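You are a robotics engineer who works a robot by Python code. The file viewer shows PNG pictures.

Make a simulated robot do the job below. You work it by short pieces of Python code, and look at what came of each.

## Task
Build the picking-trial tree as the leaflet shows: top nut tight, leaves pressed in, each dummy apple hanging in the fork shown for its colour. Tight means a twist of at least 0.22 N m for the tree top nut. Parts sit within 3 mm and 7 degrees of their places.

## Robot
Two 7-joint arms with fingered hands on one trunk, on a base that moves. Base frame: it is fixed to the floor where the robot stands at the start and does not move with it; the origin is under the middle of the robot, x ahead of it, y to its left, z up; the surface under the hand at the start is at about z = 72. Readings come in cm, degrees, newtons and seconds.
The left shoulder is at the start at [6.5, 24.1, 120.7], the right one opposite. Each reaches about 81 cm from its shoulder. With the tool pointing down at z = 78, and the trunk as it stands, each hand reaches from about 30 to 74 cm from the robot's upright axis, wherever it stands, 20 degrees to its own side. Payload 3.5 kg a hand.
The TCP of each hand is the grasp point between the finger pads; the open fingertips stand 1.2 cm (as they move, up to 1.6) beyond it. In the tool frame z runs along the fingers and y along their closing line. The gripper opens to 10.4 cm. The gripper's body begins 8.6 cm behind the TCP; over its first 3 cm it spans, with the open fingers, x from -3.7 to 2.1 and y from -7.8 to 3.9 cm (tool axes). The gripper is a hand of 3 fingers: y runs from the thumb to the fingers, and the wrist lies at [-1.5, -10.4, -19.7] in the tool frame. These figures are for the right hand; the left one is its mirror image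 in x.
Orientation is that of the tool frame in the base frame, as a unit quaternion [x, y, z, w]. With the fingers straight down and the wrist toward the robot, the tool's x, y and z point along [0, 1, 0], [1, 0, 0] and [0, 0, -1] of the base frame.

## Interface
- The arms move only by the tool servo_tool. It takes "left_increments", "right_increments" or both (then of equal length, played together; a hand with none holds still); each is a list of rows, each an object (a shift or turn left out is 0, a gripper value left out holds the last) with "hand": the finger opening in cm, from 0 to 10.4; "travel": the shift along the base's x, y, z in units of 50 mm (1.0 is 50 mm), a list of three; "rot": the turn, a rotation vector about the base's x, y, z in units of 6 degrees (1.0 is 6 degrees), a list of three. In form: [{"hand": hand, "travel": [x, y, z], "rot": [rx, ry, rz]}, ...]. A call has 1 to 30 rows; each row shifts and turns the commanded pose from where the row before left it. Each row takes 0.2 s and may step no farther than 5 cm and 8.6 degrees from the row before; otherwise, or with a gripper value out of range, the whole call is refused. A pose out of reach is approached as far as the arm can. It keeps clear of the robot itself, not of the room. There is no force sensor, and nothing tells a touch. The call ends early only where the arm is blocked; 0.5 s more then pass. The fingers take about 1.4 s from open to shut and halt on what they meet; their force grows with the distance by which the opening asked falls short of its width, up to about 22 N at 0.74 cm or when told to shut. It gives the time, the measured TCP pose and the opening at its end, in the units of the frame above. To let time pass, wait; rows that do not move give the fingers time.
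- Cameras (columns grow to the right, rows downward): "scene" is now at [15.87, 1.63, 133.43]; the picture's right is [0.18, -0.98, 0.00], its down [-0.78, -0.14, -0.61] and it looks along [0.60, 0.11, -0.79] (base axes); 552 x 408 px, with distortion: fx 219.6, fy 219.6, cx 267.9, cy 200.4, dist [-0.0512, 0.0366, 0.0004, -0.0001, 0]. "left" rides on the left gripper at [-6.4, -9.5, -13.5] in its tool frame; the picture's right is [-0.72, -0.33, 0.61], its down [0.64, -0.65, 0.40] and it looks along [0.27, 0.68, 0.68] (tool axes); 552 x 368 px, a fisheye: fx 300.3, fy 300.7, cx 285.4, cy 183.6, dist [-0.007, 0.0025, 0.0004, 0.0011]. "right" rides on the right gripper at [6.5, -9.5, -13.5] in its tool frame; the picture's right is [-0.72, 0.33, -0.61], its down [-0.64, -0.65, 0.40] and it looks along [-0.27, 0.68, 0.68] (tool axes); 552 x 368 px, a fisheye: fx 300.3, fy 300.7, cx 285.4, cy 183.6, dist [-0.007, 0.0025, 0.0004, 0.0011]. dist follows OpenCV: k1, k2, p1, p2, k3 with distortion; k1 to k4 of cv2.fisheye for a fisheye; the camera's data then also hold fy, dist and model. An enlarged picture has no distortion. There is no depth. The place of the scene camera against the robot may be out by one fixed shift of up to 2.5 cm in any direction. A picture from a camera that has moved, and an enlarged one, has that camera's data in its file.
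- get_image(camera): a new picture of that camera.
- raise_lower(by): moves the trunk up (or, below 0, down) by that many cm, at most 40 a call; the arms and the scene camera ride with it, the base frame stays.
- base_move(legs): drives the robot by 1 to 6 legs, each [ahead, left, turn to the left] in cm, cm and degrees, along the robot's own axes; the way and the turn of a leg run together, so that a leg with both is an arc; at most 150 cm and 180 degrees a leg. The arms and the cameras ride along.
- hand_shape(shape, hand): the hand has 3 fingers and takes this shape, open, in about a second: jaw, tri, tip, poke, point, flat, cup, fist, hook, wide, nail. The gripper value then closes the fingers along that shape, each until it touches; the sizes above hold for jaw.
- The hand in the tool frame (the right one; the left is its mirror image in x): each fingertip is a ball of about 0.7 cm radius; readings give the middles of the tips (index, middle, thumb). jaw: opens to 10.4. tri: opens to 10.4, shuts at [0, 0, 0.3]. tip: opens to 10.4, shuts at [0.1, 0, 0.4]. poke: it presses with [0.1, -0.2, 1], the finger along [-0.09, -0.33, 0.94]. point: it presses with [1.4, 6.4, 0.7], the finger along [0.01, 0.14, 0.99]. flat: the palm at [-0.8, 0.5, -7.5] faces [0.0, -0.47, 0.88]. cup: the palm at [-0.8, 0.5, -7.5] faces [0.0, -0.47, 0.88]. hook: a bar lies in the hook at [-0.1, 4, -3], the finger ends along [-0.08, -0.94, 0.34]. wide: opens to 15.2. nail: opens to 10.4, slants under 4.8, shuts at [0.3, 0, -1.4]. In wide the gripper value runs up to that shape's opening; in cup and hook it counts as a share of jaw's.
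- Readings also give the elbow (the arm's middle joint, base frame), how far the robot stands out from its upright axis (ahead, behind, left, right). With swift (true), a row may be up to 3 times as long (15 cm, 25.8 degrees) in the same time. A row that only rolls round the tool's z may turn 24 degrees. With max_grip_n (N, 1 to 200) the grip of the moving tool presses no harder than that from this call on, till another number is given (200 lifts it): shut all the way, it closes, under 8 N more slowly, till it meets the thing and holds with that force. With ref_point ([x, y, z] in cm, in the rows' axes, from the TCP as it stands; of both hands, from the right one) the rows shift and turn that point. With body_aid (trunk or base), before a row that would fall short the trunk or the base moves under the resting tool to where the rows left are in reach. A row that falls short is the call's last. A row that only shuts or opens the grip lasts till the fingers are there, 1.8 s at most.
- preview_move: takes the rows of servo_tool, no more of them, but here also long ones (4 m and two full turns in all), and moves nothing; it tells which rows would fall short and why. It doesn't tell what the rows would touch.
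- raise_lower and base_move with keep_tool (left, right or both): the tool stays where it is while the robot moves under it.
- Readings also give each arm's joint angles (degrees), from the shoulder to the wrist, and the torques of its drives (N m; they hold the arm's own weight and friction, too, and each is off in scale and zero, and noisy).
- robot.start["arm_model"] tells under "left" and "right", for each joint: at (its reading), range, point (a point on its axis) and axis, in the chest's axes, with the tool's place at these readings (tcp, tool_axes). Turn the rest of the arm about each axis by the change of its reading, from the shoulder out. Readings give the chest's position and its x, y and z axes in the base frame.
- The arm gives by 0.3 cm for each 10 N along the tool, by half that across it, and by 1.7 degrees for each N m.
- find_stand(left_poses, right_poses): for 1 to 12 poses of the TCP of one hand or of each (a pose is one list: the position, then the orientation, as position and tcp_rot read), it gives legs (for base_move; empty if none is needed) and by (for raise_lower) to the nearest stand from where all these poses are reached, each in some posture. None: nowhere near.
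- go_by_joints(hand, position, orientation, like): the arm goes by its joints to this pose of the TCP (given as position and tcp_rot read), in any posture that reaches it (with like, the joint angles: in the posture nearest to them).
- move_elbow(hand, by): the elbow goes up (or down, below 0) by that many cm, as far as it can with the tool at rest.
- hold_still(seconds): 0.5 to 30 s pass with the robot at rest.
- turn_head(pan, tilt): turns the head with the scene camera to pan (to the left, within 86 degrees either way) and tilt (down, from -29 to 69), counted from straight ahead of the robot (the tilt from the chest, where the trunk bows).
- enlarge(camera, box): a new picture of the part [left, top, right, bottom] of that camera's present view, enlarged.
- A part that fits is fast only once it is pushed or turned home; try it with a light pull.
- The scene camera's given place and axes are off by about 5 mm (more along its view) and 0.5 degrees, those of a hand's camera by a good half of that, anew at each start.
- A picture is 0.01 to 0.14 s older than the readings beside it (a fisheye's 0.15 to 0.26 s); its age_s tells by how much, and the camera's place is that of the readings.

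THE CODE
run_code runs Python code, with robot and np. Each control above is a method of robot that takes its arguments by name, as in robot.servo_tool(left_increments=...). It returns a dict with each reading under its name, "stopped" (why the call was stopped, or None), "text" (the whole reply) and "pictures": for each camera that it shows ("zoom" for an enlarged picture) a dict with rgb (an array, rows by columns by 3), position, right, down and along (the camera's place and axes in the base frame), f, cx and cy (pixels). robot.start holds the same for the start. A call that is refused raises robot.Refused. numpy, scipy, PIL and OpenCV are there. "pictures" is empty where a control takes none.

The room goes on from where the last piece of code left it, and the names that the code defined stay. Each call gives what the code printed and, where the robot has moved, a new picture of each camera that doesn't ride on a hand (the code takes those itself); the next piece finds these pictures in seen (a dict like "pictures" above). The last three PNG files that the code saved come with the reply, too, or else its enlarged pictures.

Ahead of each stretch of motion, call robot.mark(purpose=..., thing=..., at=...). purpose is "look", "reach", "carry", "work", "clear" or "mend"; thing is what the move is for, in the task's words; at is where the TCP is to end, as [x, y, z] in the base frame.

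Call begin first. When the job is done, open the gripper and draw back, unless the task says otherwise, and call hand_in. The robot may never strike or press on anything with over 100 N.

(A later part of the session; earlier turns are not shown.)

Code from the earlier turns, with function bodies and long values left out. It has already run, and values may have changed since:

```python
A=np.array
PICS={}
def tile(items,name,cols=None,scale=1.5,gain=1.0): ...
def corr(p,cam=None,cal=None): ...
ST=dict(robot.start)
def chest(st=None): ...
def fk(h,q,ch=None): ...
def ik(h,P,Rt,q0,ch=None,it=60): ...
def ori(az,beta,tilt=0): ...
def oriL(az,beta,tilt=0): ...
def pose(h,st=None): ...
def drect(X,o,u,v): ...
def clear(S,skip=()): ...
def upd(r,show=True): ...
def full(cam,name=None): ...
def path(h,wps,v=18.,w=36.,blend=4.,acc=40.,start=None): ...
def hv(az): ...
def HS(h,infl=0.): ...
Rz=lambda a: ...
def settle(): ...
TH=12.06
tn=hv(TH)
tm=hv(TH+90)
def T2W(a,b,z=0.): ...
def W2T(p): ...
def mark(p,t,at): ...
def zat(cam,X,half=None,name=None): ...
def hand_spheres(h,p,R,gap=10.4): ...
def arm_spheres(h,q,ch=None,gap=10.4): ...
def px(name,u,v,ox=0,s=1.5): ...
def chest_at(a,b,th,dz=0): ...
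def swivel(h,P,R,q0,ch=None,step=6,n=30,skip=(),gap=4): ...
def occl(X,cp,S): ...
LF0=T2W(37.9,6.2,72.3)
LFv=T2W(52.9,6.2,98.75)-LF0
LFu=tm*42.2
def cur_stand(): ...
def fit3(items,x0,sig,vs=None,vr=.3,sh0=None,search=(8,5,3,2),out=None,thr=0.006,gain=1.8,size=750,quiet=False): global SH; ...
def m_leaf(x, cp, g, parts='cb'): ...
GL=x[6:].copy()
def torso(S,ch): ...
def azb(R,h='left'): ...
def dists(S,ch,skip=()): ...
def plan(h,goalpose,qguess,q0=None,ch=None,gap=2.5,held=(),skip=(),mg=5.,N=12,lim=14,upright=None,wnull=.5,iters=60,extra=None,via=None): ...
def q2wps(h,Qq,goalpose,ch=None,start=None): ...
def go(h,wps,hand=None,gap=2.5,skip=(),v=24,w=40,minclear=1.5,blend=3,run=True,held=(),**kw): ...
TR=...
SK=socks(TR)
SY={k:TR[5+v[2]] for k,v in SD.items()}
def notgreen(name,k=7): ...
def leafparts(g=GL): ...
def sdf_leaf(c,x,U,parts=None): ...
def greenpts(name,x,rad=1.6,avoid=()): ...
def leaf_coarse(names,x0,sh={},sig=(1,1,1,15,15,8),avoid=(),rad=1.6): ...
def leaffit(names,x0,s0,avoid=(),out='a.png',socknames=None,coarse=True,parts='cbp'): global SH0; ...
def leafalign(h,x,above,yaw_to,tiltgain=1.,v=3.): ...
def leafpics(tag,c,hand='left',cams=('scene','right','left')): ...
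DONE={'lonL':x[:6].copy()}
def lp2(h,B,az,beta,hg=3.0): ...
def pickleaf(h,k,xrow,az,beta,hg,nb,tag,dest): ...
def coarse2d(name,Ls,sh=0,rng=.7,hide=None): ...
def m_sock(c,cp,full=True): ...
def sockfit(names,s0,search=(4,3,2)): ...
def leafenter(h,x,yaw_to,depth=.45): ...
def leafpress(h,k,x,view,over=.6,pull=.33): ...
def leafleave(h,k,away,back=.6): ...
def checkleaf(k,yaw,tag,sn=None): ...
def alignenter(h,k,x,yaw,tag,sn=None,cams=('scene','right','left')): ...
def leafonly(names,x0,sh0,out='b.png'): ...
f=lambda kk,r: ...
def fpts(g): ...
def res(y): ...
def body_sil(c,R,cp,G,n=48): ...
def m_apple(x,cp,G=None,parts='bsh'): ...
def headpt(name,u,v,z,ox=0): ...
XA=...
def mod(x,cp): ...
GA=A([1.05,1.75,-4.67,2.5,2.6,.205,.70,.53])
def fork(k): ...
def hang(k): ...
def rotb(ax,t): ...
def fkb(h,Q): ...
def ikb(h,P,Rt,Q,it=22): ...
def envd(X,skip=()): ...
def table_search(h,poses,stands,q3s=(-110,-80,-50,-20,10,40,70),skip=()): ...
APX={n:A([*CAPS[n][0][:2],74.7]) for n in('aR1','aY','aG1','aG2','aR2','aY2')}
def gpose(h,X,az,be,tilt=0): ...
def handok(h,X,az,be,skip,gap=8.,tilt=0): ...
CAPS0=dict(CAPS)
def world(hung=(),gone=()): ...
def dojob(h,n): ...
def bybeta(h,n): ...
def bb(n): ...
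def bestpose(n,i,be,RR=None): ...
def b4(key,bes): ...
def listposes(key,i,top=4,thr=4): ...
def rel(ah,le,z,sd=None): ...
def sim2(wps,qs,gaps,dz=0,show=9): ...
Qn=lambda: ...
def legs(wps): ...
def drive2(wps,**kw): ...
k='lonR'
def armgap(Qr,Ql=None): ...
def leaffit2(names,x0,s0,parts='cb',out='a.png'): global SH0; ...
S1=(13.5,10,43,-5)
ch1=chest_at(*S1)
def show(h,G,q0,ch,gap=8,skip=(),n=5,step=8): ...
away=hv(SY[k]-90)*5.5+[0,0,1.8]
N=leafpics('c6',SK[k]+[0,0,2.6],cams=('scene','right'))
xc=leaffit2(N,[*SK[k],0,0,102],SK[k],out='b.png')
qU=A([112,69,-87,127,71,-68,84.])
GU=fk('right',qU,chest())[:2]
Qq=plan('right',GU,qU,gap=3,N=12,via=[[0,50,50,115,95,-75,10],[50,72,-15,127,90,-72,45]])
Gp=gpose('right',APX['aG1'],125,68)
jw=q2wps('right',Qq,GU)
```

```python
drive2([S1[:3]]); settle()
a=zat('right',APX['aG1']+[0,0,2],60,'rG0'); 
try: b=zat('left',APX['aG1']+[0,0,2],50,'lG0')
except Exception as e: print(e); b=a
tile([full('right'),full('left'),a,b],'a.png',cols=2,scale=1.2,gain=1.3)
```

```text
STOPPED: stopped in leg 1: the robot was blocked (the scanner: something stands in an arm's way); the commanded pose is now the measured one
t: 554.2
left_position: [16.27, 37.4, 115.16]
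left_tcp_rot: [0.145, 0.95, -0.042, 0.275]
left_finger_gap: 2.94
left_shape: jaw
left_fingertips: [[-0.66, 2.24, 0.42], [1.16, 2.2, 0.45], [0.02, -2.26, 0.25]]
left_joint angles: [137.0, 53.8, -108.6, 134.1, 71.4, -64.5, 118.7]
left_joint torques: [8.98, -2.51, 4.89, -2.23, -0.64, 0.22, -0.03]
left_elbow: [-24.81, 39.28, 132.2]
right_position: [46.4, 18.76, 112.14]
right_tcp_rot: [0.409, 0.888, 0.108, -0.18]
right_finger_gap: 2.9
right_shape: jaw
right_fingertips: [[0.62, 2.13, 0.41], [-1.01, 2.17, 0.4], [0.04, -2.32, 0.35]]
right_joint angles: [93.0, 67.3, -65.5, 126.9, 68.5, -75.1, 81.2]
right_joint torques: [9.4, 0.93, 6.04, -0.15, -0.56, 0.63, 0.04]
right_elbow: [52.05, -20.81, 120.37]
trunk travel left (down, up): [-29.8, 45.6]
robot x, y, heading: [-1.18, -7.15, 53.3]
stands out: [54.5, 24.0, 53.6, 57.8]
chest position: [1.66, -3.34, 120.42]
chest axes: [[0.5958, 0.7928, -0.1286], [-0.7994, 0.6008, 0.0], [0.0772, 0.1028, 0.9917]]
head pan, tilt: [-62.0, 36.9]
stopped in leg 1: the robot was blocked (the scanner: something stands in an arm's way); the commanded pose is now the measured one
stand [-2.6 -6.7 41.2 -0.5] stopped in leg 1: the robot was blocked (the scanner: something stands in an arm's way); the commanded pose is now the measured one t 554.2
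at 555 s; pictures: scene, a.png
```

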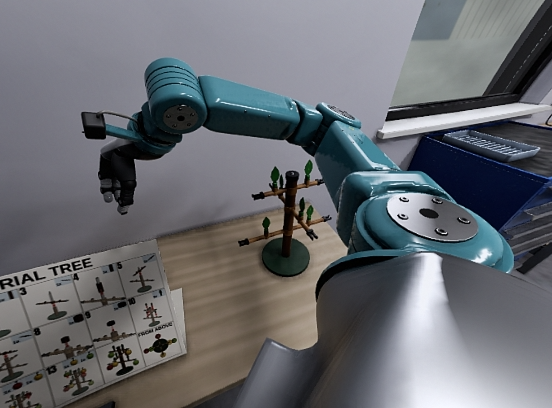

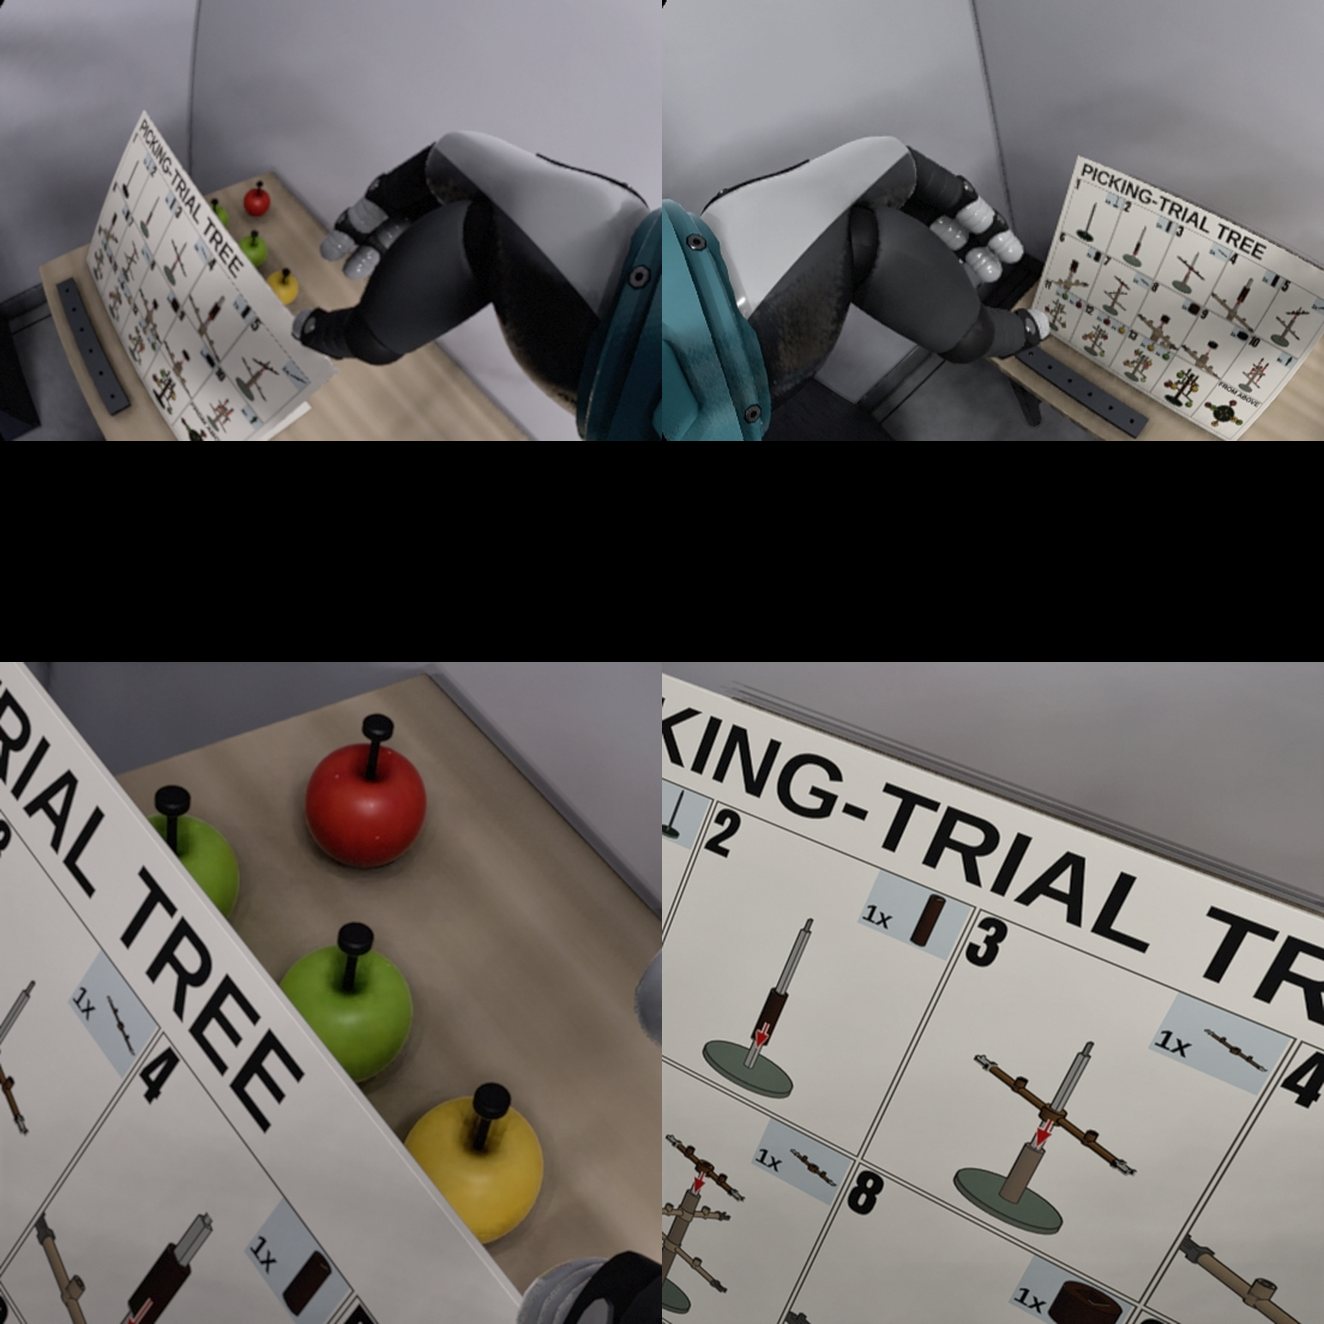

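```python
zat('scene',A([*TR[:2],98]),34,'sT'); cp=corr(PICS['sT'])['position']
def m_tree(x,cp):
    L=[]; c0=A([*TR[:2],0]); Q=Rz(x[2])
    for n in('topL','topR','midN'):
        L+=m_leaf([*(A([x[0],x[1],0])+c0+Q@(SK[n]-c0)),0,0,DONE[n][5]+x[2]],cp,GL,'cb')
    return L
xt=fit3([('sT',m_tree,notgreen('sT'))],[0,0,0],[.01,.01,3],vs={'scene':.4},vr=.05,sh0={'scene':A([-.2,.6,.1])},out='a.png',search=(8,5,3,2))
qs=Qn()
for t in swivel('right',*pose('right'),qs['right'],step=8,n=5):
    if t[2][2]>120: print(t[0].round(0),t[2].round(0),end=' '); sim2([(-1,9,42),S1[:3]],{'right':t[0]},{'right':3},show=14)
```

```text
fit [-0.0, 0.0, 0.262]
  sd [0.01, 0.01, 0.086] inl ['96/119'] {'scene': [0.53, 0.4, -0.36, 0.02, -0.0, -0.0]}
[ 93.  67. -66. 127.  69. -75.  81.] [ 52. -21. 120.] right {'leaflet': 11.9, 'wall': 13.1, 'post': 10.4, 'brT': 12.4, 'LmidN': 12.0, 'LtopR': 9.1, 'LtopL': 8.0} tcp [ 65.  27. 112.] elbow [ 63. -13. 120.]
[103.  68. -77. 127.  70. -71.  82.] [ 52. -22. 122.] right {'leaflet': 11.9, 'wall': 13.1, 'post': 12.1, 'LmidN': 13.8, 'LtopR': 10.6, 'LtopL': 9.6} tcp [ 65.  27. 112.] elbow [ 63. -14. 122.]
[113.  69. -89. 127.  71. -67.  84.] [ 52. -22. 124.] right {'leaflet': 11.9, 'wall': 13.1, 'post': 13.8, 'LtopR': 12.2, 'LtopL': 11.1} tcp [ 65.  27. 112.] elbow [ 63. -14. 124.]
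[ 123.   69. -100.  127.   72.  -64.   85.] [ 51. -22. 126.] right {'leaflet': 11.9, 'wall': 13.1, 'LtopR': 13.9, 'LtopL': 12.5} tcp [ 65.  27. 112.] elbow [ 62. -14. 126.]
[ 133.   68. -112.  127.   73.  -60.   87.] [ 51. -23. 127.] right {'leaflet': 11.9, 'wall': 13.1} tcp [ 65.  27. 112.] elbow [ 62. -15. 127.]
at 555 s; pictures: a.png
```

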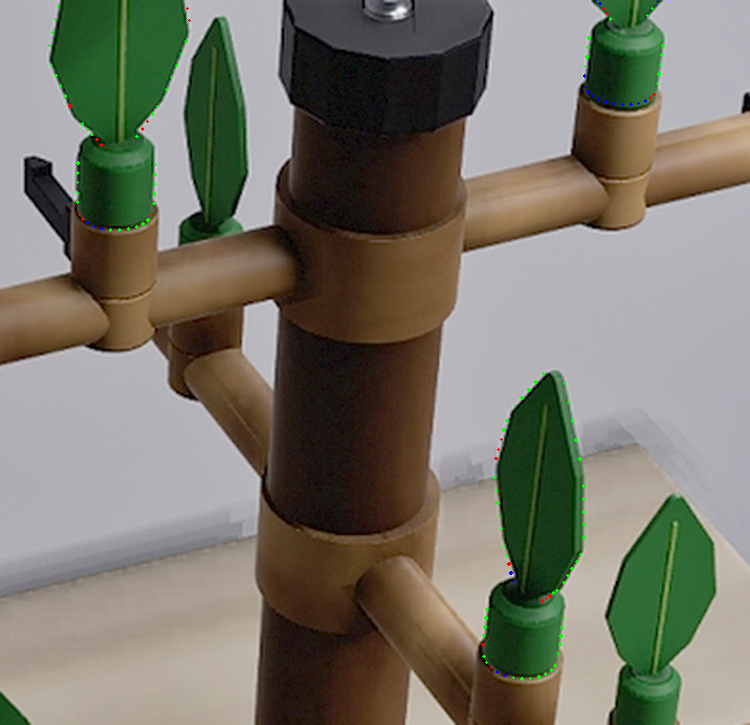

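```python
S1=(13.5,12,43,-5)
upd(robot.move_elbow(hand='right',by=4)); print(ST['right_elbow'])
drive2([(-1,10.5,42),S1[:3]]); settle()
```

```text
[51.4, -21.88, 124.3]
STOPPED: stopped in leg 1: the robot was blocked (the scanner: something stands in an arm's way); the commanded pose is now the measured one
t: 557.5
left_position: [16.27, 37.4, 115.16]
left_tcp_rot: [0.145, 0.95, -0.042, 0.275]
left_finger_gap: 2.94
left_shape: jaw
left_fingertips: [[-0.66, 2.24, 0.42], [1.16, 2.2, 0.45], [0.02, -2.26, 0.25]]
left_joint angles: [137.1, 53.7, -108.6, 134.1, 71.5, -64.5, 118.7]
left_joint torques: [9.02, -2.41, 4.96, -2.03, -0.64, 0.22, -0.02]
left_elbow: [-24.71, 39.17, 132.22]
right_position: [46.39, 18.76, 112.14]
right_tcp_rot: [0.409, 0.888, 0.108, -0.18]
right_finger_gap: 2.9
right_shape: jaw
right_fingertips: [[0.62, 2.13, 0.41], [-1.01, 2.17, 0.4], [0.04, -2.32, 0.35]]
right_joint angles: [114.4, 69.0, -90.1, 126.9, 71.1, -67.1, 84.3]
right_joint torques: [9.27, -1.78, 5.92, -1.29, -0.58, 0.58, 0.05]
right_elbow: [51.4, -21.88, 124.3]
trunk travel left (down, up): [-29.8, 45.6]
robot x, y, heading: [-1.18, -7.15, 53.3]
stands out: [54.5, 24.0, 53.6, 57.5]
chest position: [1.67, -3.34, 120.4]
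chest axes: [[0.5958, 0.7927, -0.1288], [-0.7994, 0.6008, 0.0], [0.0774, 0.1029, 0.9917]]
head pan, tilt: [-62.0, 36.9]
stopped in leg 1: the robot was blocked (the scanner: something stands in an arm's way); the commanded pose is now the measured one
stand [-2.6 -6.7 41.2 -0.6] stopped in leg 1: the robot was blocked (the scanner: something stands in an arm's way); the commanded pose is now the measured one t 557.5
at 558 s; pictures: scene
```

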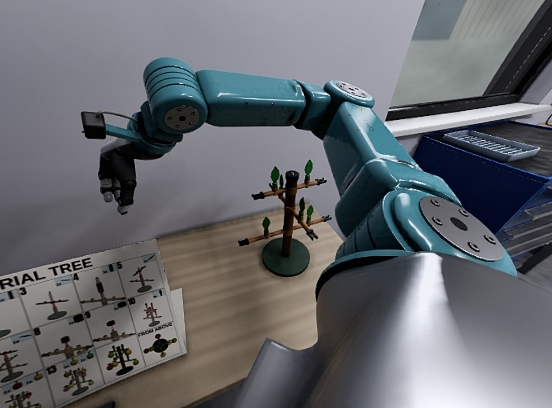

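```python
mark('look','left arm',pose('right')[0]); upd(robot.turn_head(pan=55,tilt=22)); settle(); a=full('scene'); PICS['sCab']=a; tile([a],'a.png',scale=2.5,gain=2.)
```

```text
at 561 s; pictures: scene, a.png
```

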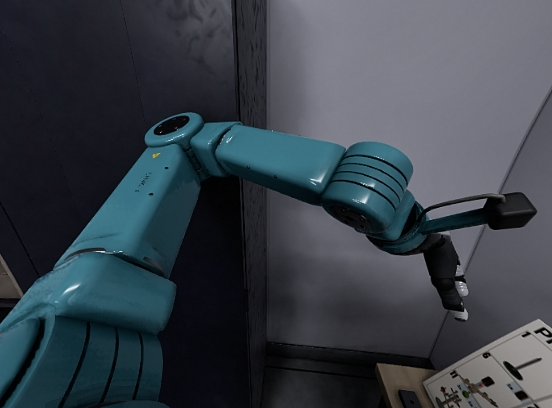

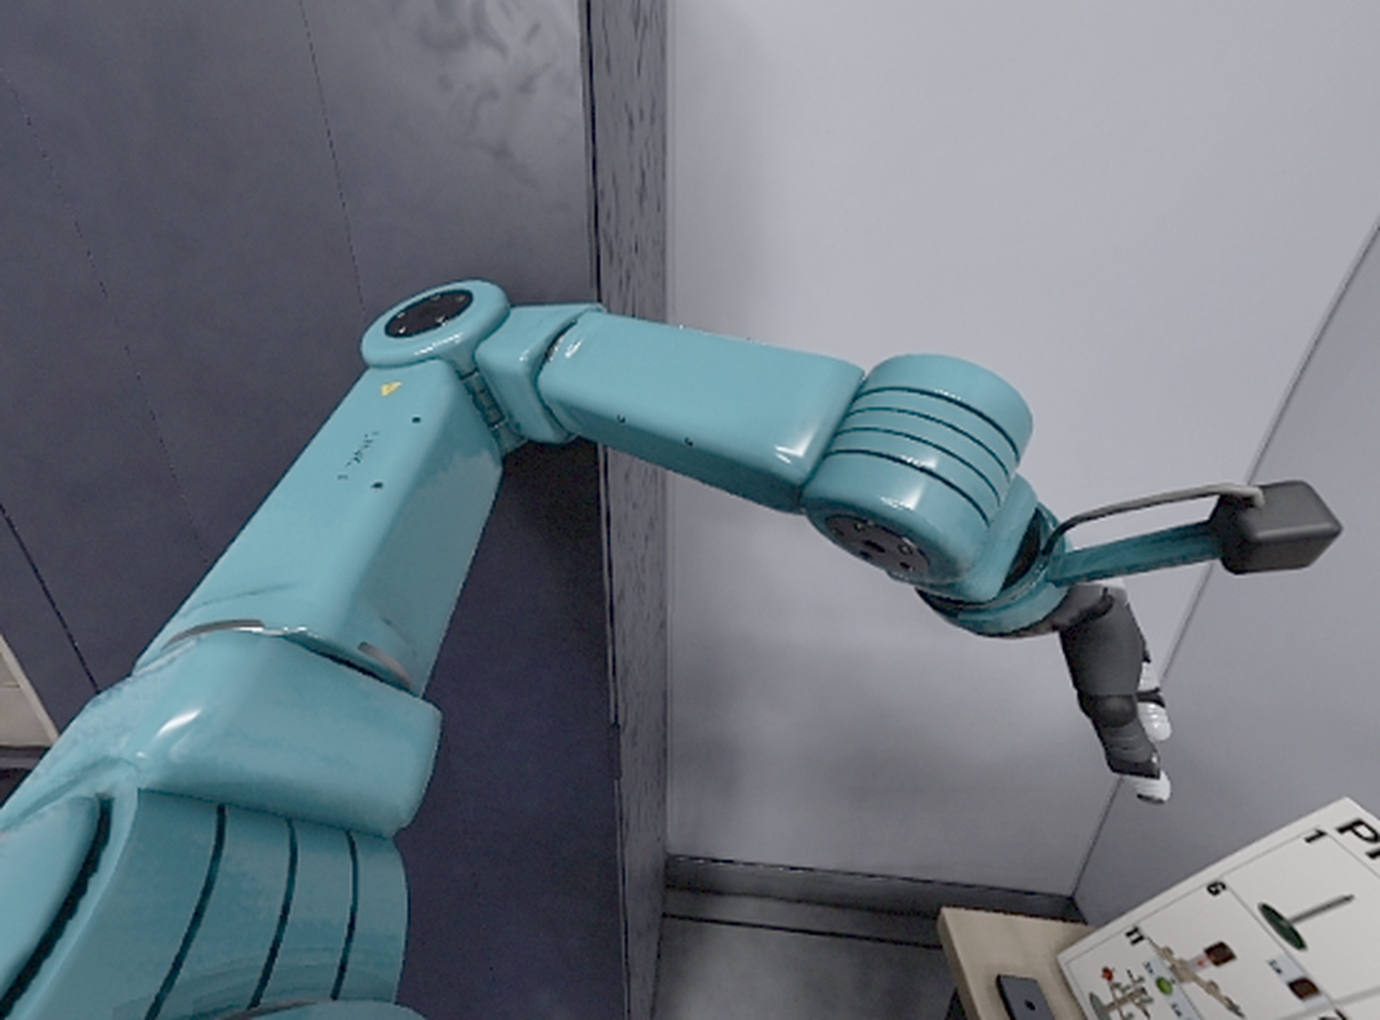

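```python
PICS['rCab']=full('right'); PICS['lCab']=full('left'); tile([PICS['rCab'],PICS['lCab']],'a.png',scale=1.5,gain=2.6)
def fl(name,u,v,s,z=0,ox=0): o,d=px(name,u,v,ox,s); return W2T(o+d*(z-o[2])/d[2])
print(fl('sCab',663,913,2.5))
for u,v in((588,30),(600,300),(625,1000)):
    o,d=px('sCab',u,v,0,2.5); o=W2T(o); dd=W2T(d)-W2T([0,0,0]); print(o.round(1),(dd/dd[1]).round(3))
print(ST['left_joint torques'],W2T(ST['left_elbow']))
```

```text
[-8.91 90.6   0.  ]
[  0.9   8.8 137.9] [-0.23  1.    0.36]
[  0.9   8.8 137.9] [-0.23  1.   -0.03]
[  0.9   8.8 137.9] [-0.24  1.   -2.14]
[8.87, -2.5, 4.84, -2.03, -0.64, 0.24, -0.01] [-15.98  43.47 132.22]
at 561 s; pictures: a.png
```

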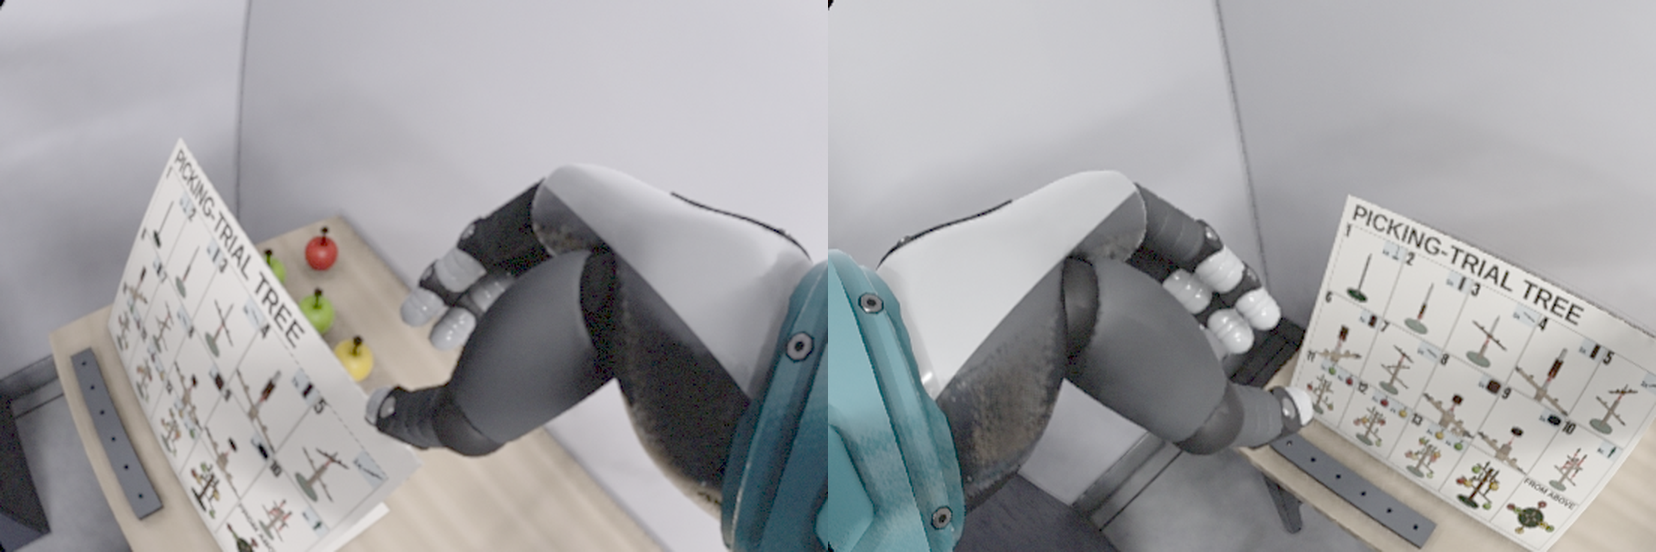

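```python
print(fl('rCab',50,531,1.5),fl('rCab',14,420,1.5))
CAB=(-8.,50.5)
def cabd(X): T=np.stack([X@tn,X@tm],1); return np.hypot(np.maximum(T[:,0]-CAB[0],0),np.maximum(CAB[1]-T[:,1],0))
_clear0=clear; _dists0=dists; _envd0=envd
def clear(S,skip=()):
    o=_clear0(S,skip); o['cab']=round(float((cabd(S[:,:3])-S[:,3]).min()),1); return o
def dists(S,ch,skip=()): return np.minimum(_dists0(S,ch,skip),cabd(S[:,:3])-S[:,3]-2)
def envd(X,skip=()): return np.minimum(_envd0(X,skip),cabd(X)-2)
print(W2T([10,20,0]),A([10,20,0])@tn,A([10,20,0])@tm)
qs=Qn(); print(clear(arm_spheres('left',qs['left'],chest(),3))['cab'])
for w in([S1[:3]],[(11,-5,42),S1[:3]],[(8,-2,42),S1[:3]],[(10,0,36),S1[:3]]):
    print(w); sim2(w,qs,{'right':3,'left':3},show=11)
for t in swivel('left',*pose('left'),qs['left'],step=10,n=7):
    print(t[0].round(0),round(t[1]),W2T(t[2]).round(0),end=' '); sim2([S1[:3]],{'left':t[0]},{'left':3},show=14)
```

```text
[-9.57 53.04  0.  ] [-9.12 90.28  0.  ]
[13.96 17.47  0.  ] 13.958011206355451 17.46922789259032
1.0
[(13.5, 12, 43)]
right {'LtopL': 9.0} tcp [ 65.  29. 112.] elbow [ 63. -12. 124.]
left {'cab': -6.0} tcp [ 39.  53. 115.] elbow [ -2.  62. 132.]
[(11, -5, 42), (13.5, 12, 43)]
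right {'post': 10.8, 'LtopR': 9.1, 'LtopL': 8.0} tcp [ 65.  29. 112.] elbow [ 63. -12. 124.]
left {'cab': -0.6} tcp [ 39.  53. 115.] elbow [ -2.  62. 132.]
[(8, -2, 42), (13.5, 12, 43)]
right {'LtopR': 10.0, 'LtopL': 8.4} tcp [ 65.  29. 112.] elbow [ 63. -12. 124.]
left {'cab': -3.4} tcp [ 39.  53. 115.] elbow [ -2.  62. 132.]
[(10, 0, 36), (13.5, 12, 43)]
right {'LtopR': 9.3, 'LtopL': 8.4} tcp [ 65.  29. 112.] elbow [ 63. -12. 124.]
left {'cab': -3.0} tcp [ 39.  53. 115.] elbow [ -2.  62. 132.]
[  71.   35.  -33.  134.   53. -111.   95.] 4 [ -6.  44. 111.] left {'cab': 0.0} tcp [ 39.  53. 115.] elbow [  9.  62. 111.]
[  79.   43.  -43.  134.   59. -102.  101.] 10 [ -9.  45. 115.] left {'cab': -3.3} tcp [ 39.  53. 115.] elbow [  6.  64. 115.]
[ 89.  49. -55. 134.  63. -94. 106.] 10 [-11.  46. 119.] left {'cab': -5.0} tcp [ 39.  53. 115.] elbow [  4.  64. 119.]
[101.  53. -68. 134.  66. -86. 110.] 10 [-13.  46. 122.] left {'cab': -6.0} tcp [ 39.  53. 115.] elbow [  2.  64. 122.]
[113.  55. -81. 134.  68. -79. 113.] 10 [-14.  46. 126.] left {'cab': -6.0} tcp [ 39.  53. 115.] elbow [  0.  64. 126.]
[125.  55. -95. 134.  70. -72. 116.] 10 [-15.  45. 129.] left {'cab': -6.0} tcp [ 39.  53. 115.] elbow [ -1.  63. 129.]
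[ 137.   54. -109.  134.   71.  -64.  119.] 10 [-16.  43. 132.] left {'cab': -6.0} tcp [ 39.  53. 115.] elbow [ -2.  62. 132.]
[ 149.   50. -122.  134.   73.  -56.  122.] 10 [-17.  42. 136.] left {'cab': -6.0} tcp [ 39.  53. 115.] elbow [ -2.  60. 136.]
[ 159.   45. -134.  134.   74.  -47.  125.] 10 [-17.  39. 139.] left {'cab': -5.4} tcp [ 39.  53. 115.] elbow [ -2.  57. 139.]
[ 168.   37. -145.  134.   74.  -37.  130.] 2 [-16.  36. 143.] left {'cab': -3.0} tcp [ 39.  53. 115.] elbow [ -2.  54. 143.]
at 561 s; pictures: none, as the robot has not moved
```

```python
CAB=(-9.,52.); cs=cur_stand(); S1=(13.5,10,42,-5)
for ah,le,z,az in((58,8,115,-70),(62,8,115,-70),(58,0,115,-70),(62,14,115,-60),(64,6,113,-70)):
    G_=(rel(ah,le,z),oriL(TH+cs[2]+az,58)); q=go('left',[G_],gap=3,run=False); print('  gap to right',armgap([qs['right']],q),end=' ')
    sim2([S1[:3]],{'left':q},{'left':3},show=14); print('   ',end=''); sim2([(6,-3,42),S1[:3]],{'left':q},{'left':3},show=14)
```

```text
rows 6 err 0.01 margin 11 q [ 128.   36. -109.  105.   72.  -57.  110.] {'cab': 2.5} every row is in reach
  gap to right 23.3 left {'cab': 2.6} tcp [ 51.  55. 115.] elbow [  9.  59. 133.]
   left {'cab': 3.8} tcp [ 51.  55. 115.] elbow [  9.  59. 133.]
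rows 7 err 0.01 margin 11 q [ 126.   32. -109.   95.   75.  -53.  103.] {'cab': 2.5} every row is in reach
  gap to right 24.7 left {'cab': 4.4} tcp [ 54.  57. 115.] elbow [ 11.  59. 132.]
   left {'cab': 5.1} tcp [ 54.  57. 115.] elbow [ 11.  59. 132.]
rows 7 err 0.01 margin 11 q [ 127.   22. -107.   99.   72.  -59.  118.] {'cab': 2.6} every row is in reach
  gap to right 15.9 left {'cab': 9.4} tcp [ 57.  49. 115.] elbow [ 16.  56. 134.]
   left {'cab': 9.7} tcp [ 57.  49. 115.] elbow [ 16.  56. 134.]
rows 7 err 0.01 margin 11 q [ 128.   38. -111.   99.   71.  -59.  111.] {'cab': 2.4} every row is in reach
  gap to right 28.7 left {'cab': 1.4} tcp [ 50.  62. 115.] elbow [  8.  60. 132.]
   left {'cab': 2.9} tcp [ 50.  62. 115.] elbow [  8.  60. 132.]
rows 7 err 0.01 margin 11 q [ 122.   27. -110.   89.   73.  -51.  104.] {'cab': 2.5} every row is in reach
  gap to right 23.6 left {'leaflet': 13.1, 'cab': 6.9} tcp [ 57.  57. 113.] elbow [ 14.  58. 131.]
   left {'leaflet': 12.6, 'cab': 7.2} tcp [ 57.  57. 113.] elbow [ 14.  58. 131.]
at 561 s; pictures: scene
```

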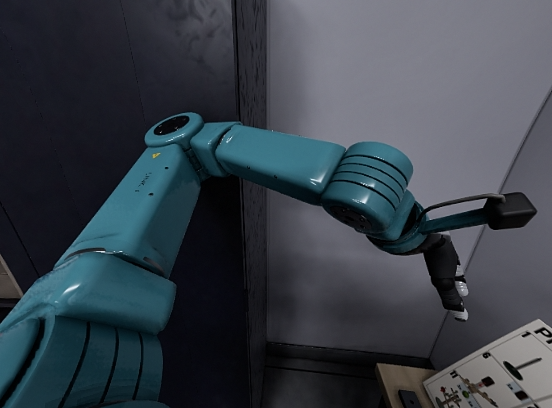

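```python
G_=(rel(60,2,121),oriL(TH+cs[2]-70,55)); mark('reach','green dummy apple',Gp[0])
go('left',[G_],gap=3,minclear=2.); qs=Qn(); sim2([S1[:3]],qs,{'left':3,'right':3},show=14)
upd(robot.turn_head(pan=-25,tilt=42))
drive2([S1[:3]]); settle()
```

```text
rows 7 err 0.01 margin 11 q [ 130.   25. -104.   92.   80.  -58.  108.] {'cab': 2.6} every row is in reach
left at [ 41.11  34.27 121.05] err [-0.03 -0.05  0.05] [-0.   0.3  0.2] gap 2.94 q [ 130.   25. -104.   92.   80.  -59.  108.] t 562.6
right {'leaflet': 12.0, 'wall': 13.0, 'post': 12.1, 'LtopR': 11.3, 'LtopL': 8.8} tcp [ 65.  26. 112.] elbow [ 62. -15. 124.]
left {'cab': 8.0} tcp [ 57.  52. 121.] elbow [ 14.  56. 135.]
stand [13.5  9.7 41.7 -0.7] None t 566.6
at 567 s; pictures: scene
```

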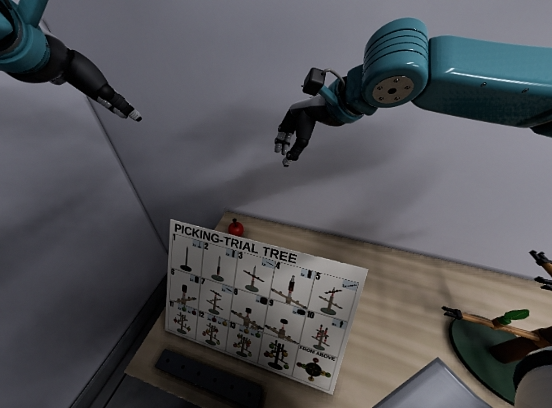

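```python
C_=T2W(66,30,77)
a=zat('right',C_,120,'rA1'); b=zat('left',C_,110,'lA1'); tile([a,b],'a.png',gain=1.4)
```

```text
at 567 s; pictures: a.png
```

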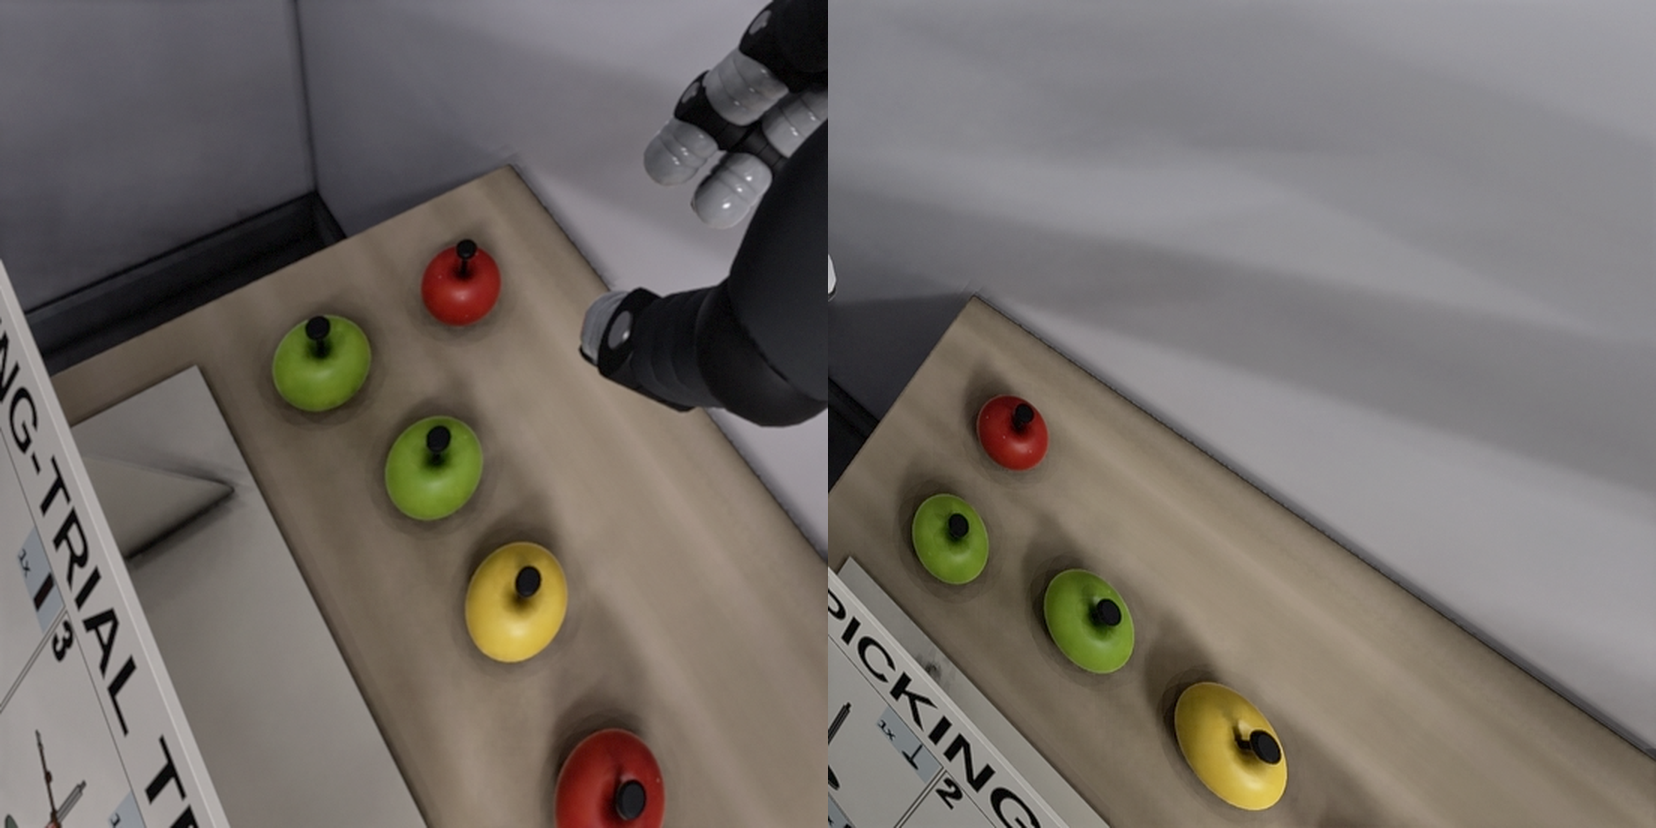

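```python
def apics(tag,c,cams,r=5.2):
    N=[]
    for cam in cams:
        pc=corr(full(cam)); d=np.linalg.norm(pc['position']-c); f_={'scene':220,'left':300,'right':300}[cam]
        try: zat(cam,c,float(np.clip(r*(1.25 if cam=='scene' else 1)*f_/d,10,110)),cam[0]+tag); N.append(cam[0]+tag)
        except Exception as e: print(cam,'no view',str(e)[:60])
    return N
XAP={}
for n in('aG1','aG2','aR2','aY','aR1'):
    N=apics(n,APX[n]+[0,0,1.5],('right','left') if n!='aR1' else ('right',))
    x=fit3([(m,lambda x,cp:m_apple([*x[:3],0,0,0],cp,None,'bh'),None) for m in N],[*APX[n][:2],79.35],[.5,.5,.15 if n!='aR1' else .03],vs={'right':.05,'left':.05},vr=.01,search=(16,12,8,5,3,2),out='a.png' if n=='aG1' else 'b.png' if n=='aR2' else None,size=600)
    XAP[n]=x; print(n,W2T(x).round(2))
```

```text
fit [56.571, 46.563, 79.479]
  sd [0.038, 0.036, 0.058] inl ['62/74', '14/15'] {'left': [0.17, 0.02, 0.05, 0.0, -0.0, -0.0], 'right': [-0.17, -0.02, -0.07, -0.0, 0.0, 0.0]}
aG1 [65.05 33.72 79.48]
fit [52.274, 55.453, 79.45]
  sd [0.036, 0.037, 0.051] inl ['59/74', '55/61'] {'left': [0.16, 0.04, 0.06, -0.0, 0.0, -0.0], 'right': [-0.16, -0.04, -0.07, -0.0, 0.0, 0.0]}
aG2 [62.71 43.31 79.45]
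fit [62.037, 57.697, 79.041]
  sd [0.038, 0.038, 0.056] inl ['53/71', '51/74'] {'left': [0.14, 0.11, 0.1, -0.0, -0.0, -0.0], 'right': [-0.14, -0.11, -0.06, 0.0, -0.0, 0.0]}
aR2 [72.72 43.46 79.04]
fit [58.647, 37.892, 79.507]
  sd [0.05, 0.05, 0.058] inl ['58/74', '0/0'] {'left': [0.0, -0.0, 0.0, 0.0, -0.0, 0.0], 'right': [0.0, -0.0, -0.02, -0.0, 0.0, 0.0]}
aY [65.27 24.8  79.51]
fit [59.719, 27.6, 79.35]
  sd [0.5, 0.5, 0.03] inl ['0/0'] {'right': [0.0, 0.0, 0.0, 0.0, 0.0, 0.0]}
aR1 [64.17 14.51 79.35]
at 567 s; pictures: a.png, b.png
```

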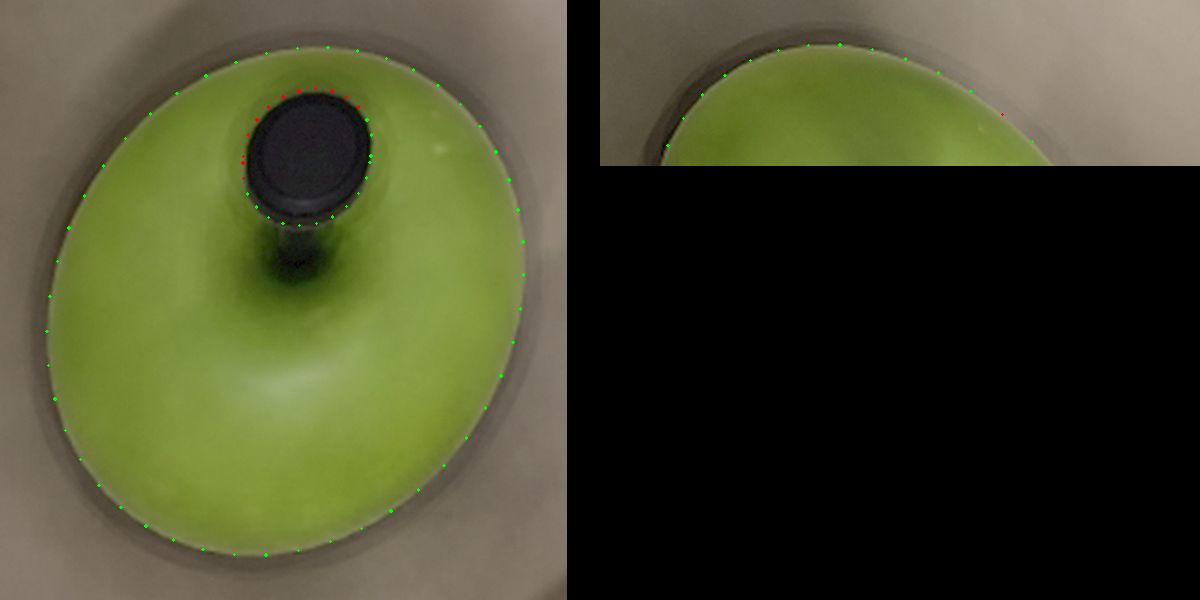

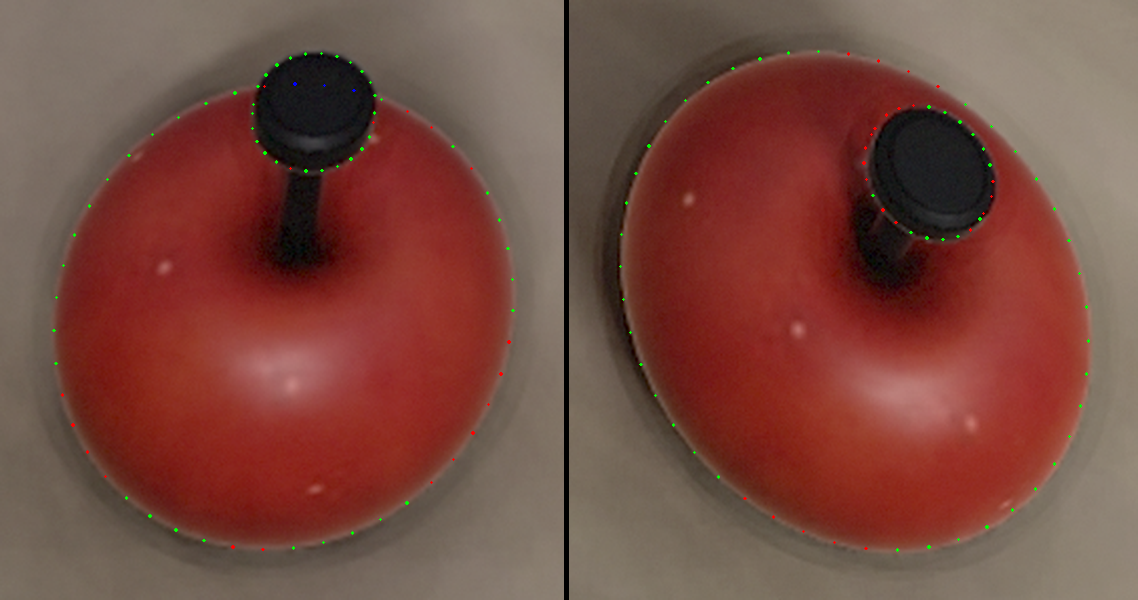

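```python
for n,x in XAP.items():
    APX[n]=A([x[0],x[1],74.75]); CAPS0[n]=(A([x[0],x[1],74.7]),A([x[0],x[1],74.71]),2.85); CAPS0[n+'h']=(A([x[0],x[1],77.]),A([x[0],x[1],79.5]),.75)
x=XA['aY2']; CAPS0['aY2']=(A([x[0],x[1],74.7]),A([x[0],x[1],74.71]),2.85); CAPS0['aY2h']=(A([x[0],x[1],77.]),A([x[0],x[1],79.5]),.75); APX['aY2']=A([x[0],x[1],74.75])
world()
r=upd(robot.raise_lower(by=-4.3)); print(cur_stand().round(1),W2T(pose('right')[0]),W2T(pose('left')[0]),Qn())
n='aG1'; Gp=gpose('right',APX[n],125,68); G=(Gp[0]-Gp[1][:,2]*4+[0,0,3],Gp[1])
Qq=plan('right',G,[85,48,-112,105,25,-40,110],gap=7.8,N=8,skip=(n,n+'h')); print(np.c_[Qq,A([W2T(fk('right',q,chest())[0]) for q in Qq])].round(0))
jw=q2wps('right',Qq,G); go('right',jw+[Gp],hand=7.8,gap=7.8,skip=(n,),run=False)
```

```text
[13.5  9.7 41.7 -5.1] [ 64.78  25.67 107.88] [ 56.17  51.27 116.82] {'right': array([ 80.6,  65. , -47.1, 129.8,  67. , -82.9,  79.6]), 'left': array([101.4,  21.5, -60.2,  95.3,  54.7, -89.5,  96.9])}
plan cost 3.0 t 1.9 min clear [7.1, 6.8, 6.4, 6.0, 5.7, 5.5, 5.2, 4.8, 2.2]
[[ 81.  65. -47. 130.  67. -83.  80.  65.  26. 108.]
 [ 77.  63. -50. 127.  65. -81.  83.  65.  27. 105.]
 [ 74.  62. -52. 124.  63. -79.  86.  66.  28. 101.]
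 [ 71.  60. -54. 120.  60. -77.  88.  66.  29.  98.]
 [ 69.  58. -56. 117.  57. -74.  89.  67.  30.  95.]
 [ 66.  56. -59. 115.  53. -70.  88.  67.  30.  92.]
 [ 63.  55. -61. 112.  49. -65.  86.  67.  31.  88.]
 [ 60.  53. -64. 110.  43. -59.  82.  67.  32.  85.]
 [ 58.  52. -68. 108.  35. -53.  77.  66.  33.  82.]]
rows 11 err 0.01 margin 15 q [ 51.  45. -68.  99.  27. -47.  78.] {'leaflet': 2.1, 'table': 1.5, 'aY': 2.7, 'aG2': 4.9, 'aR2': 4.2, 'brT': 4.3, 'aG1h': 2.4, 'aYh': 1.8} every row is in reach
at 568 s; pictures: scene
```

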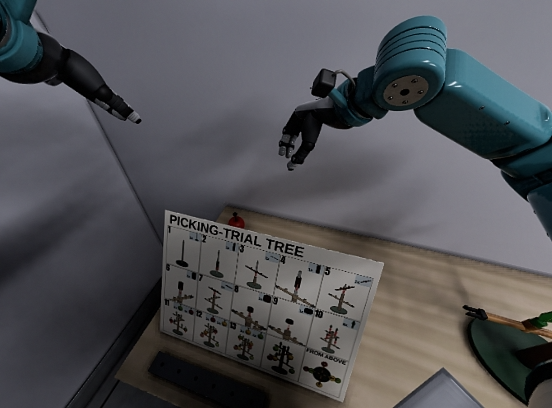

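```python
qs=Qn(); 
for h in qs: print(h,W2T(ST[h+'_elbow']),{k_:v for k_,v in clear(arm_spheres(h,qs[h],chest(),3)).items() if v<12})
for t in swivel('right',*pose('right'),qs['right'],step=8,n=6):
    if t[2][2]<ST['right_elbow'][2]-1: continue
    q=t[0]; best={}
    for P_,R_ in path('right',[G,Gp],24,40,3):
        q,e=ik('right',P_,R_,q); c=clear(arm_spheres('right',q,chest(),7.8),(n,))
        for k_ in c: best[k_]=min(best.get(k_,99),c[k_])
    print(t[0].round(0),t[2][2].round(1),q.round(0),{k_:v for k_,v in best.items() if v<7})
S=arm_spheres('right',ik('right',*Gp,[51,45,-68,99,27,-47,78])[0],chest(),7.8); d=drect(S[:,:3],LF0,LFu,LFv)-S[:,3]; print(d.argmin(),W2T(S[d.argmin(),:3]),d.min())
```

```text
right [ 63.83 -12.39 112.88] {'post': 11.6, 'brT': 7.0, 'LtopL': 6.9}
left [ 18.75  58.77 117.8 ] {}
[ 81.  65. -47. 130.  67. -83.  80.] 112.6 [ 50.  45. -67.  99.  27. -47.  77.] {'leaflet': 2.0, 'table': 1.5, 'aY': 2.7, 'aG2': 4.9, 'aR2': 4.2, 'brT': 3.6, 'LtopL': 6.3, 'aG1h': 2.4, 'aR2h': 6.2, 'aYh': 1.8}
[ 90.  68. -58. 130.  69. -78.  82.] 114.8 [ 58.  47. -78.  99.  26. -44.  85.] {'leaflet': 2.0, 'table': 1.5, 'aY': 2.7, 'aG2': 4.9, 'aR2': 4.2, 'brT': 4.9, 'LtopL': 6.4, 'aG1h': 2.4, 'aR2h': 6.2, 'aYh': 1.8}
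[100.  70. -70. 130.  70. -74.  83.] 116.6 [ 65.  47. -88.  99.  25. -42.  92.] {'leaflet': 2.0, 'table': 1.5, 'aY': 2.7, 'aG2': 4.9, 'aR2': 4.2, 'brT': 6.5, 'LtopL': 6.8, 'aG1h': 2.4, 'aR2h': 6.2, 'aYh': 1.8}
[110.  71. -81. 130.  71. -71.  84.] 118.3 [ 72.  47. -97.  99.  24. -40.  99.] {'leaflet': 2.0, 'table': 1.5, 'aY': 2.7, 'aG2': 4.9, 'aR2': 4.2, 'aG1h': 2.4, 'aR2h': 6.2, 'aYh': 1.8}
[120.  71. -93. 130.  72. -67.  86.] 119.9 [  79.   46. -106.   99.   22.  -38.  106.] {'leaflet': 2.0, 'table': 1.5, 'aY': 2.7, 'aG2': 4.9, 'aR2': 4.2, 'aG1h': 2.4, 'aR2h': 6.2, 'aYh': 1.8}
[ 131.   70. -105.  130.   73.  -64.   87.] 121.6 [  84.   45. -114.   99.   20.  -36.  113.] {'leaflet': 2.0, 'table': 1.5, 'aY': 2.7, 'aG2': 4.9, 'aR2': 4.2, 'aG1h': 2.4, 'aR2h': 6.2, 'aYh': 1.8}
62 [60.76  5.42 96.18] 3.244201870748932
at 568 s; pictures: none, as the robot has not moved
```

```python
Gp=gpose('right',APX[n],130,68); G=(Gp[0]-Gp[1][:,2]*4+[0,0,3],Gp[1])
upd(robot.move_elbow(hand='right',by=4))
jw=[(T2W(68,29.5,96),ori(TH+133,68)),(T2W(67.5,31.5,87),ori(TH+133,68)),G]
go('right',jw+[Gp],hand=7.8,gap=7.8,skip=(n,),run=False)
go('right',jw,hand=7.8,gap=7.8,skip=(n,),minclear=2.5); settle()
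def applefit(N,x0,sig=(.5,.5,.3,0,0,0,.03),hides=None,out='a.png',parts='bsh',search=(14,10,6,4,3,2),vs=None,sh0=None,size=700):
    def mod(x,cp): return m_apple(x[:6],cp,gsc(x[6]),parts)
    return fit3([(m,mod,hides) for m in N],x0,sig,vs=vs or {'right':.001,'left':.001,'scene':.001},vr=.001,search=search,out=out,size=size,sh0=sh0)
def gsc(s): G=GA.copy(); G[[0,1,3,4]]*=s; G[2]=-(2.17+G[3]); return G
def hidehand(*hs):
    S=np.vstack([HS(h,.1) for h in hs]); return lambda U,X,cp:occl(X,cp,S)
N=apics('g1',APX[n]+[0,0,1.5],('right',)); xa=applefit(N,[*XAP[n][:2],79.4,0,0,0,1],(.5,.5,.15,0,0,0,.03),hidehand('right')); print((xa[:3]-XAP[n]).round(2))
```

```text
rows 11 err 0.01 margin 15 q [ 62.  47. -83.  97.  31. -38.  80.] {'leaflet': 2.6, 'table': 1.5, 'aY': 2.4, 'aG2': 4.5, 'aR2': 4.1, 'aG1h': 2.4, 'aYh': 1.8} every row is in reach
rows 9 err 0.01 margin 15 q [ 69.  54. -82. 106.  40. -44.  77.] {'leaflet': 2.5, 'aG1h': 3.6, 'aYh': 4.4} every row is in reach
right at [65.87 32.53 81.74] err [-0.08 -0.12 -0.07] [ 0.3 -0.3  0.1] gap 7.91 q [ 68.  54. -81. 107.  40. -44.  76.] t 571.7
fit [56.667, 46.475, 79.29, 0.0, 0.0, 0.0, 1.01]
  sd [0.018, 0.025, 0.057, 0.003] inl ['68/72'] {'right': [-0.0, 0.0, 0.0, -0.0, -0.0, -0.0]}
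[ 0.1  -0.09 -0.19]
at 572 s; pictures: scene, a.png
```

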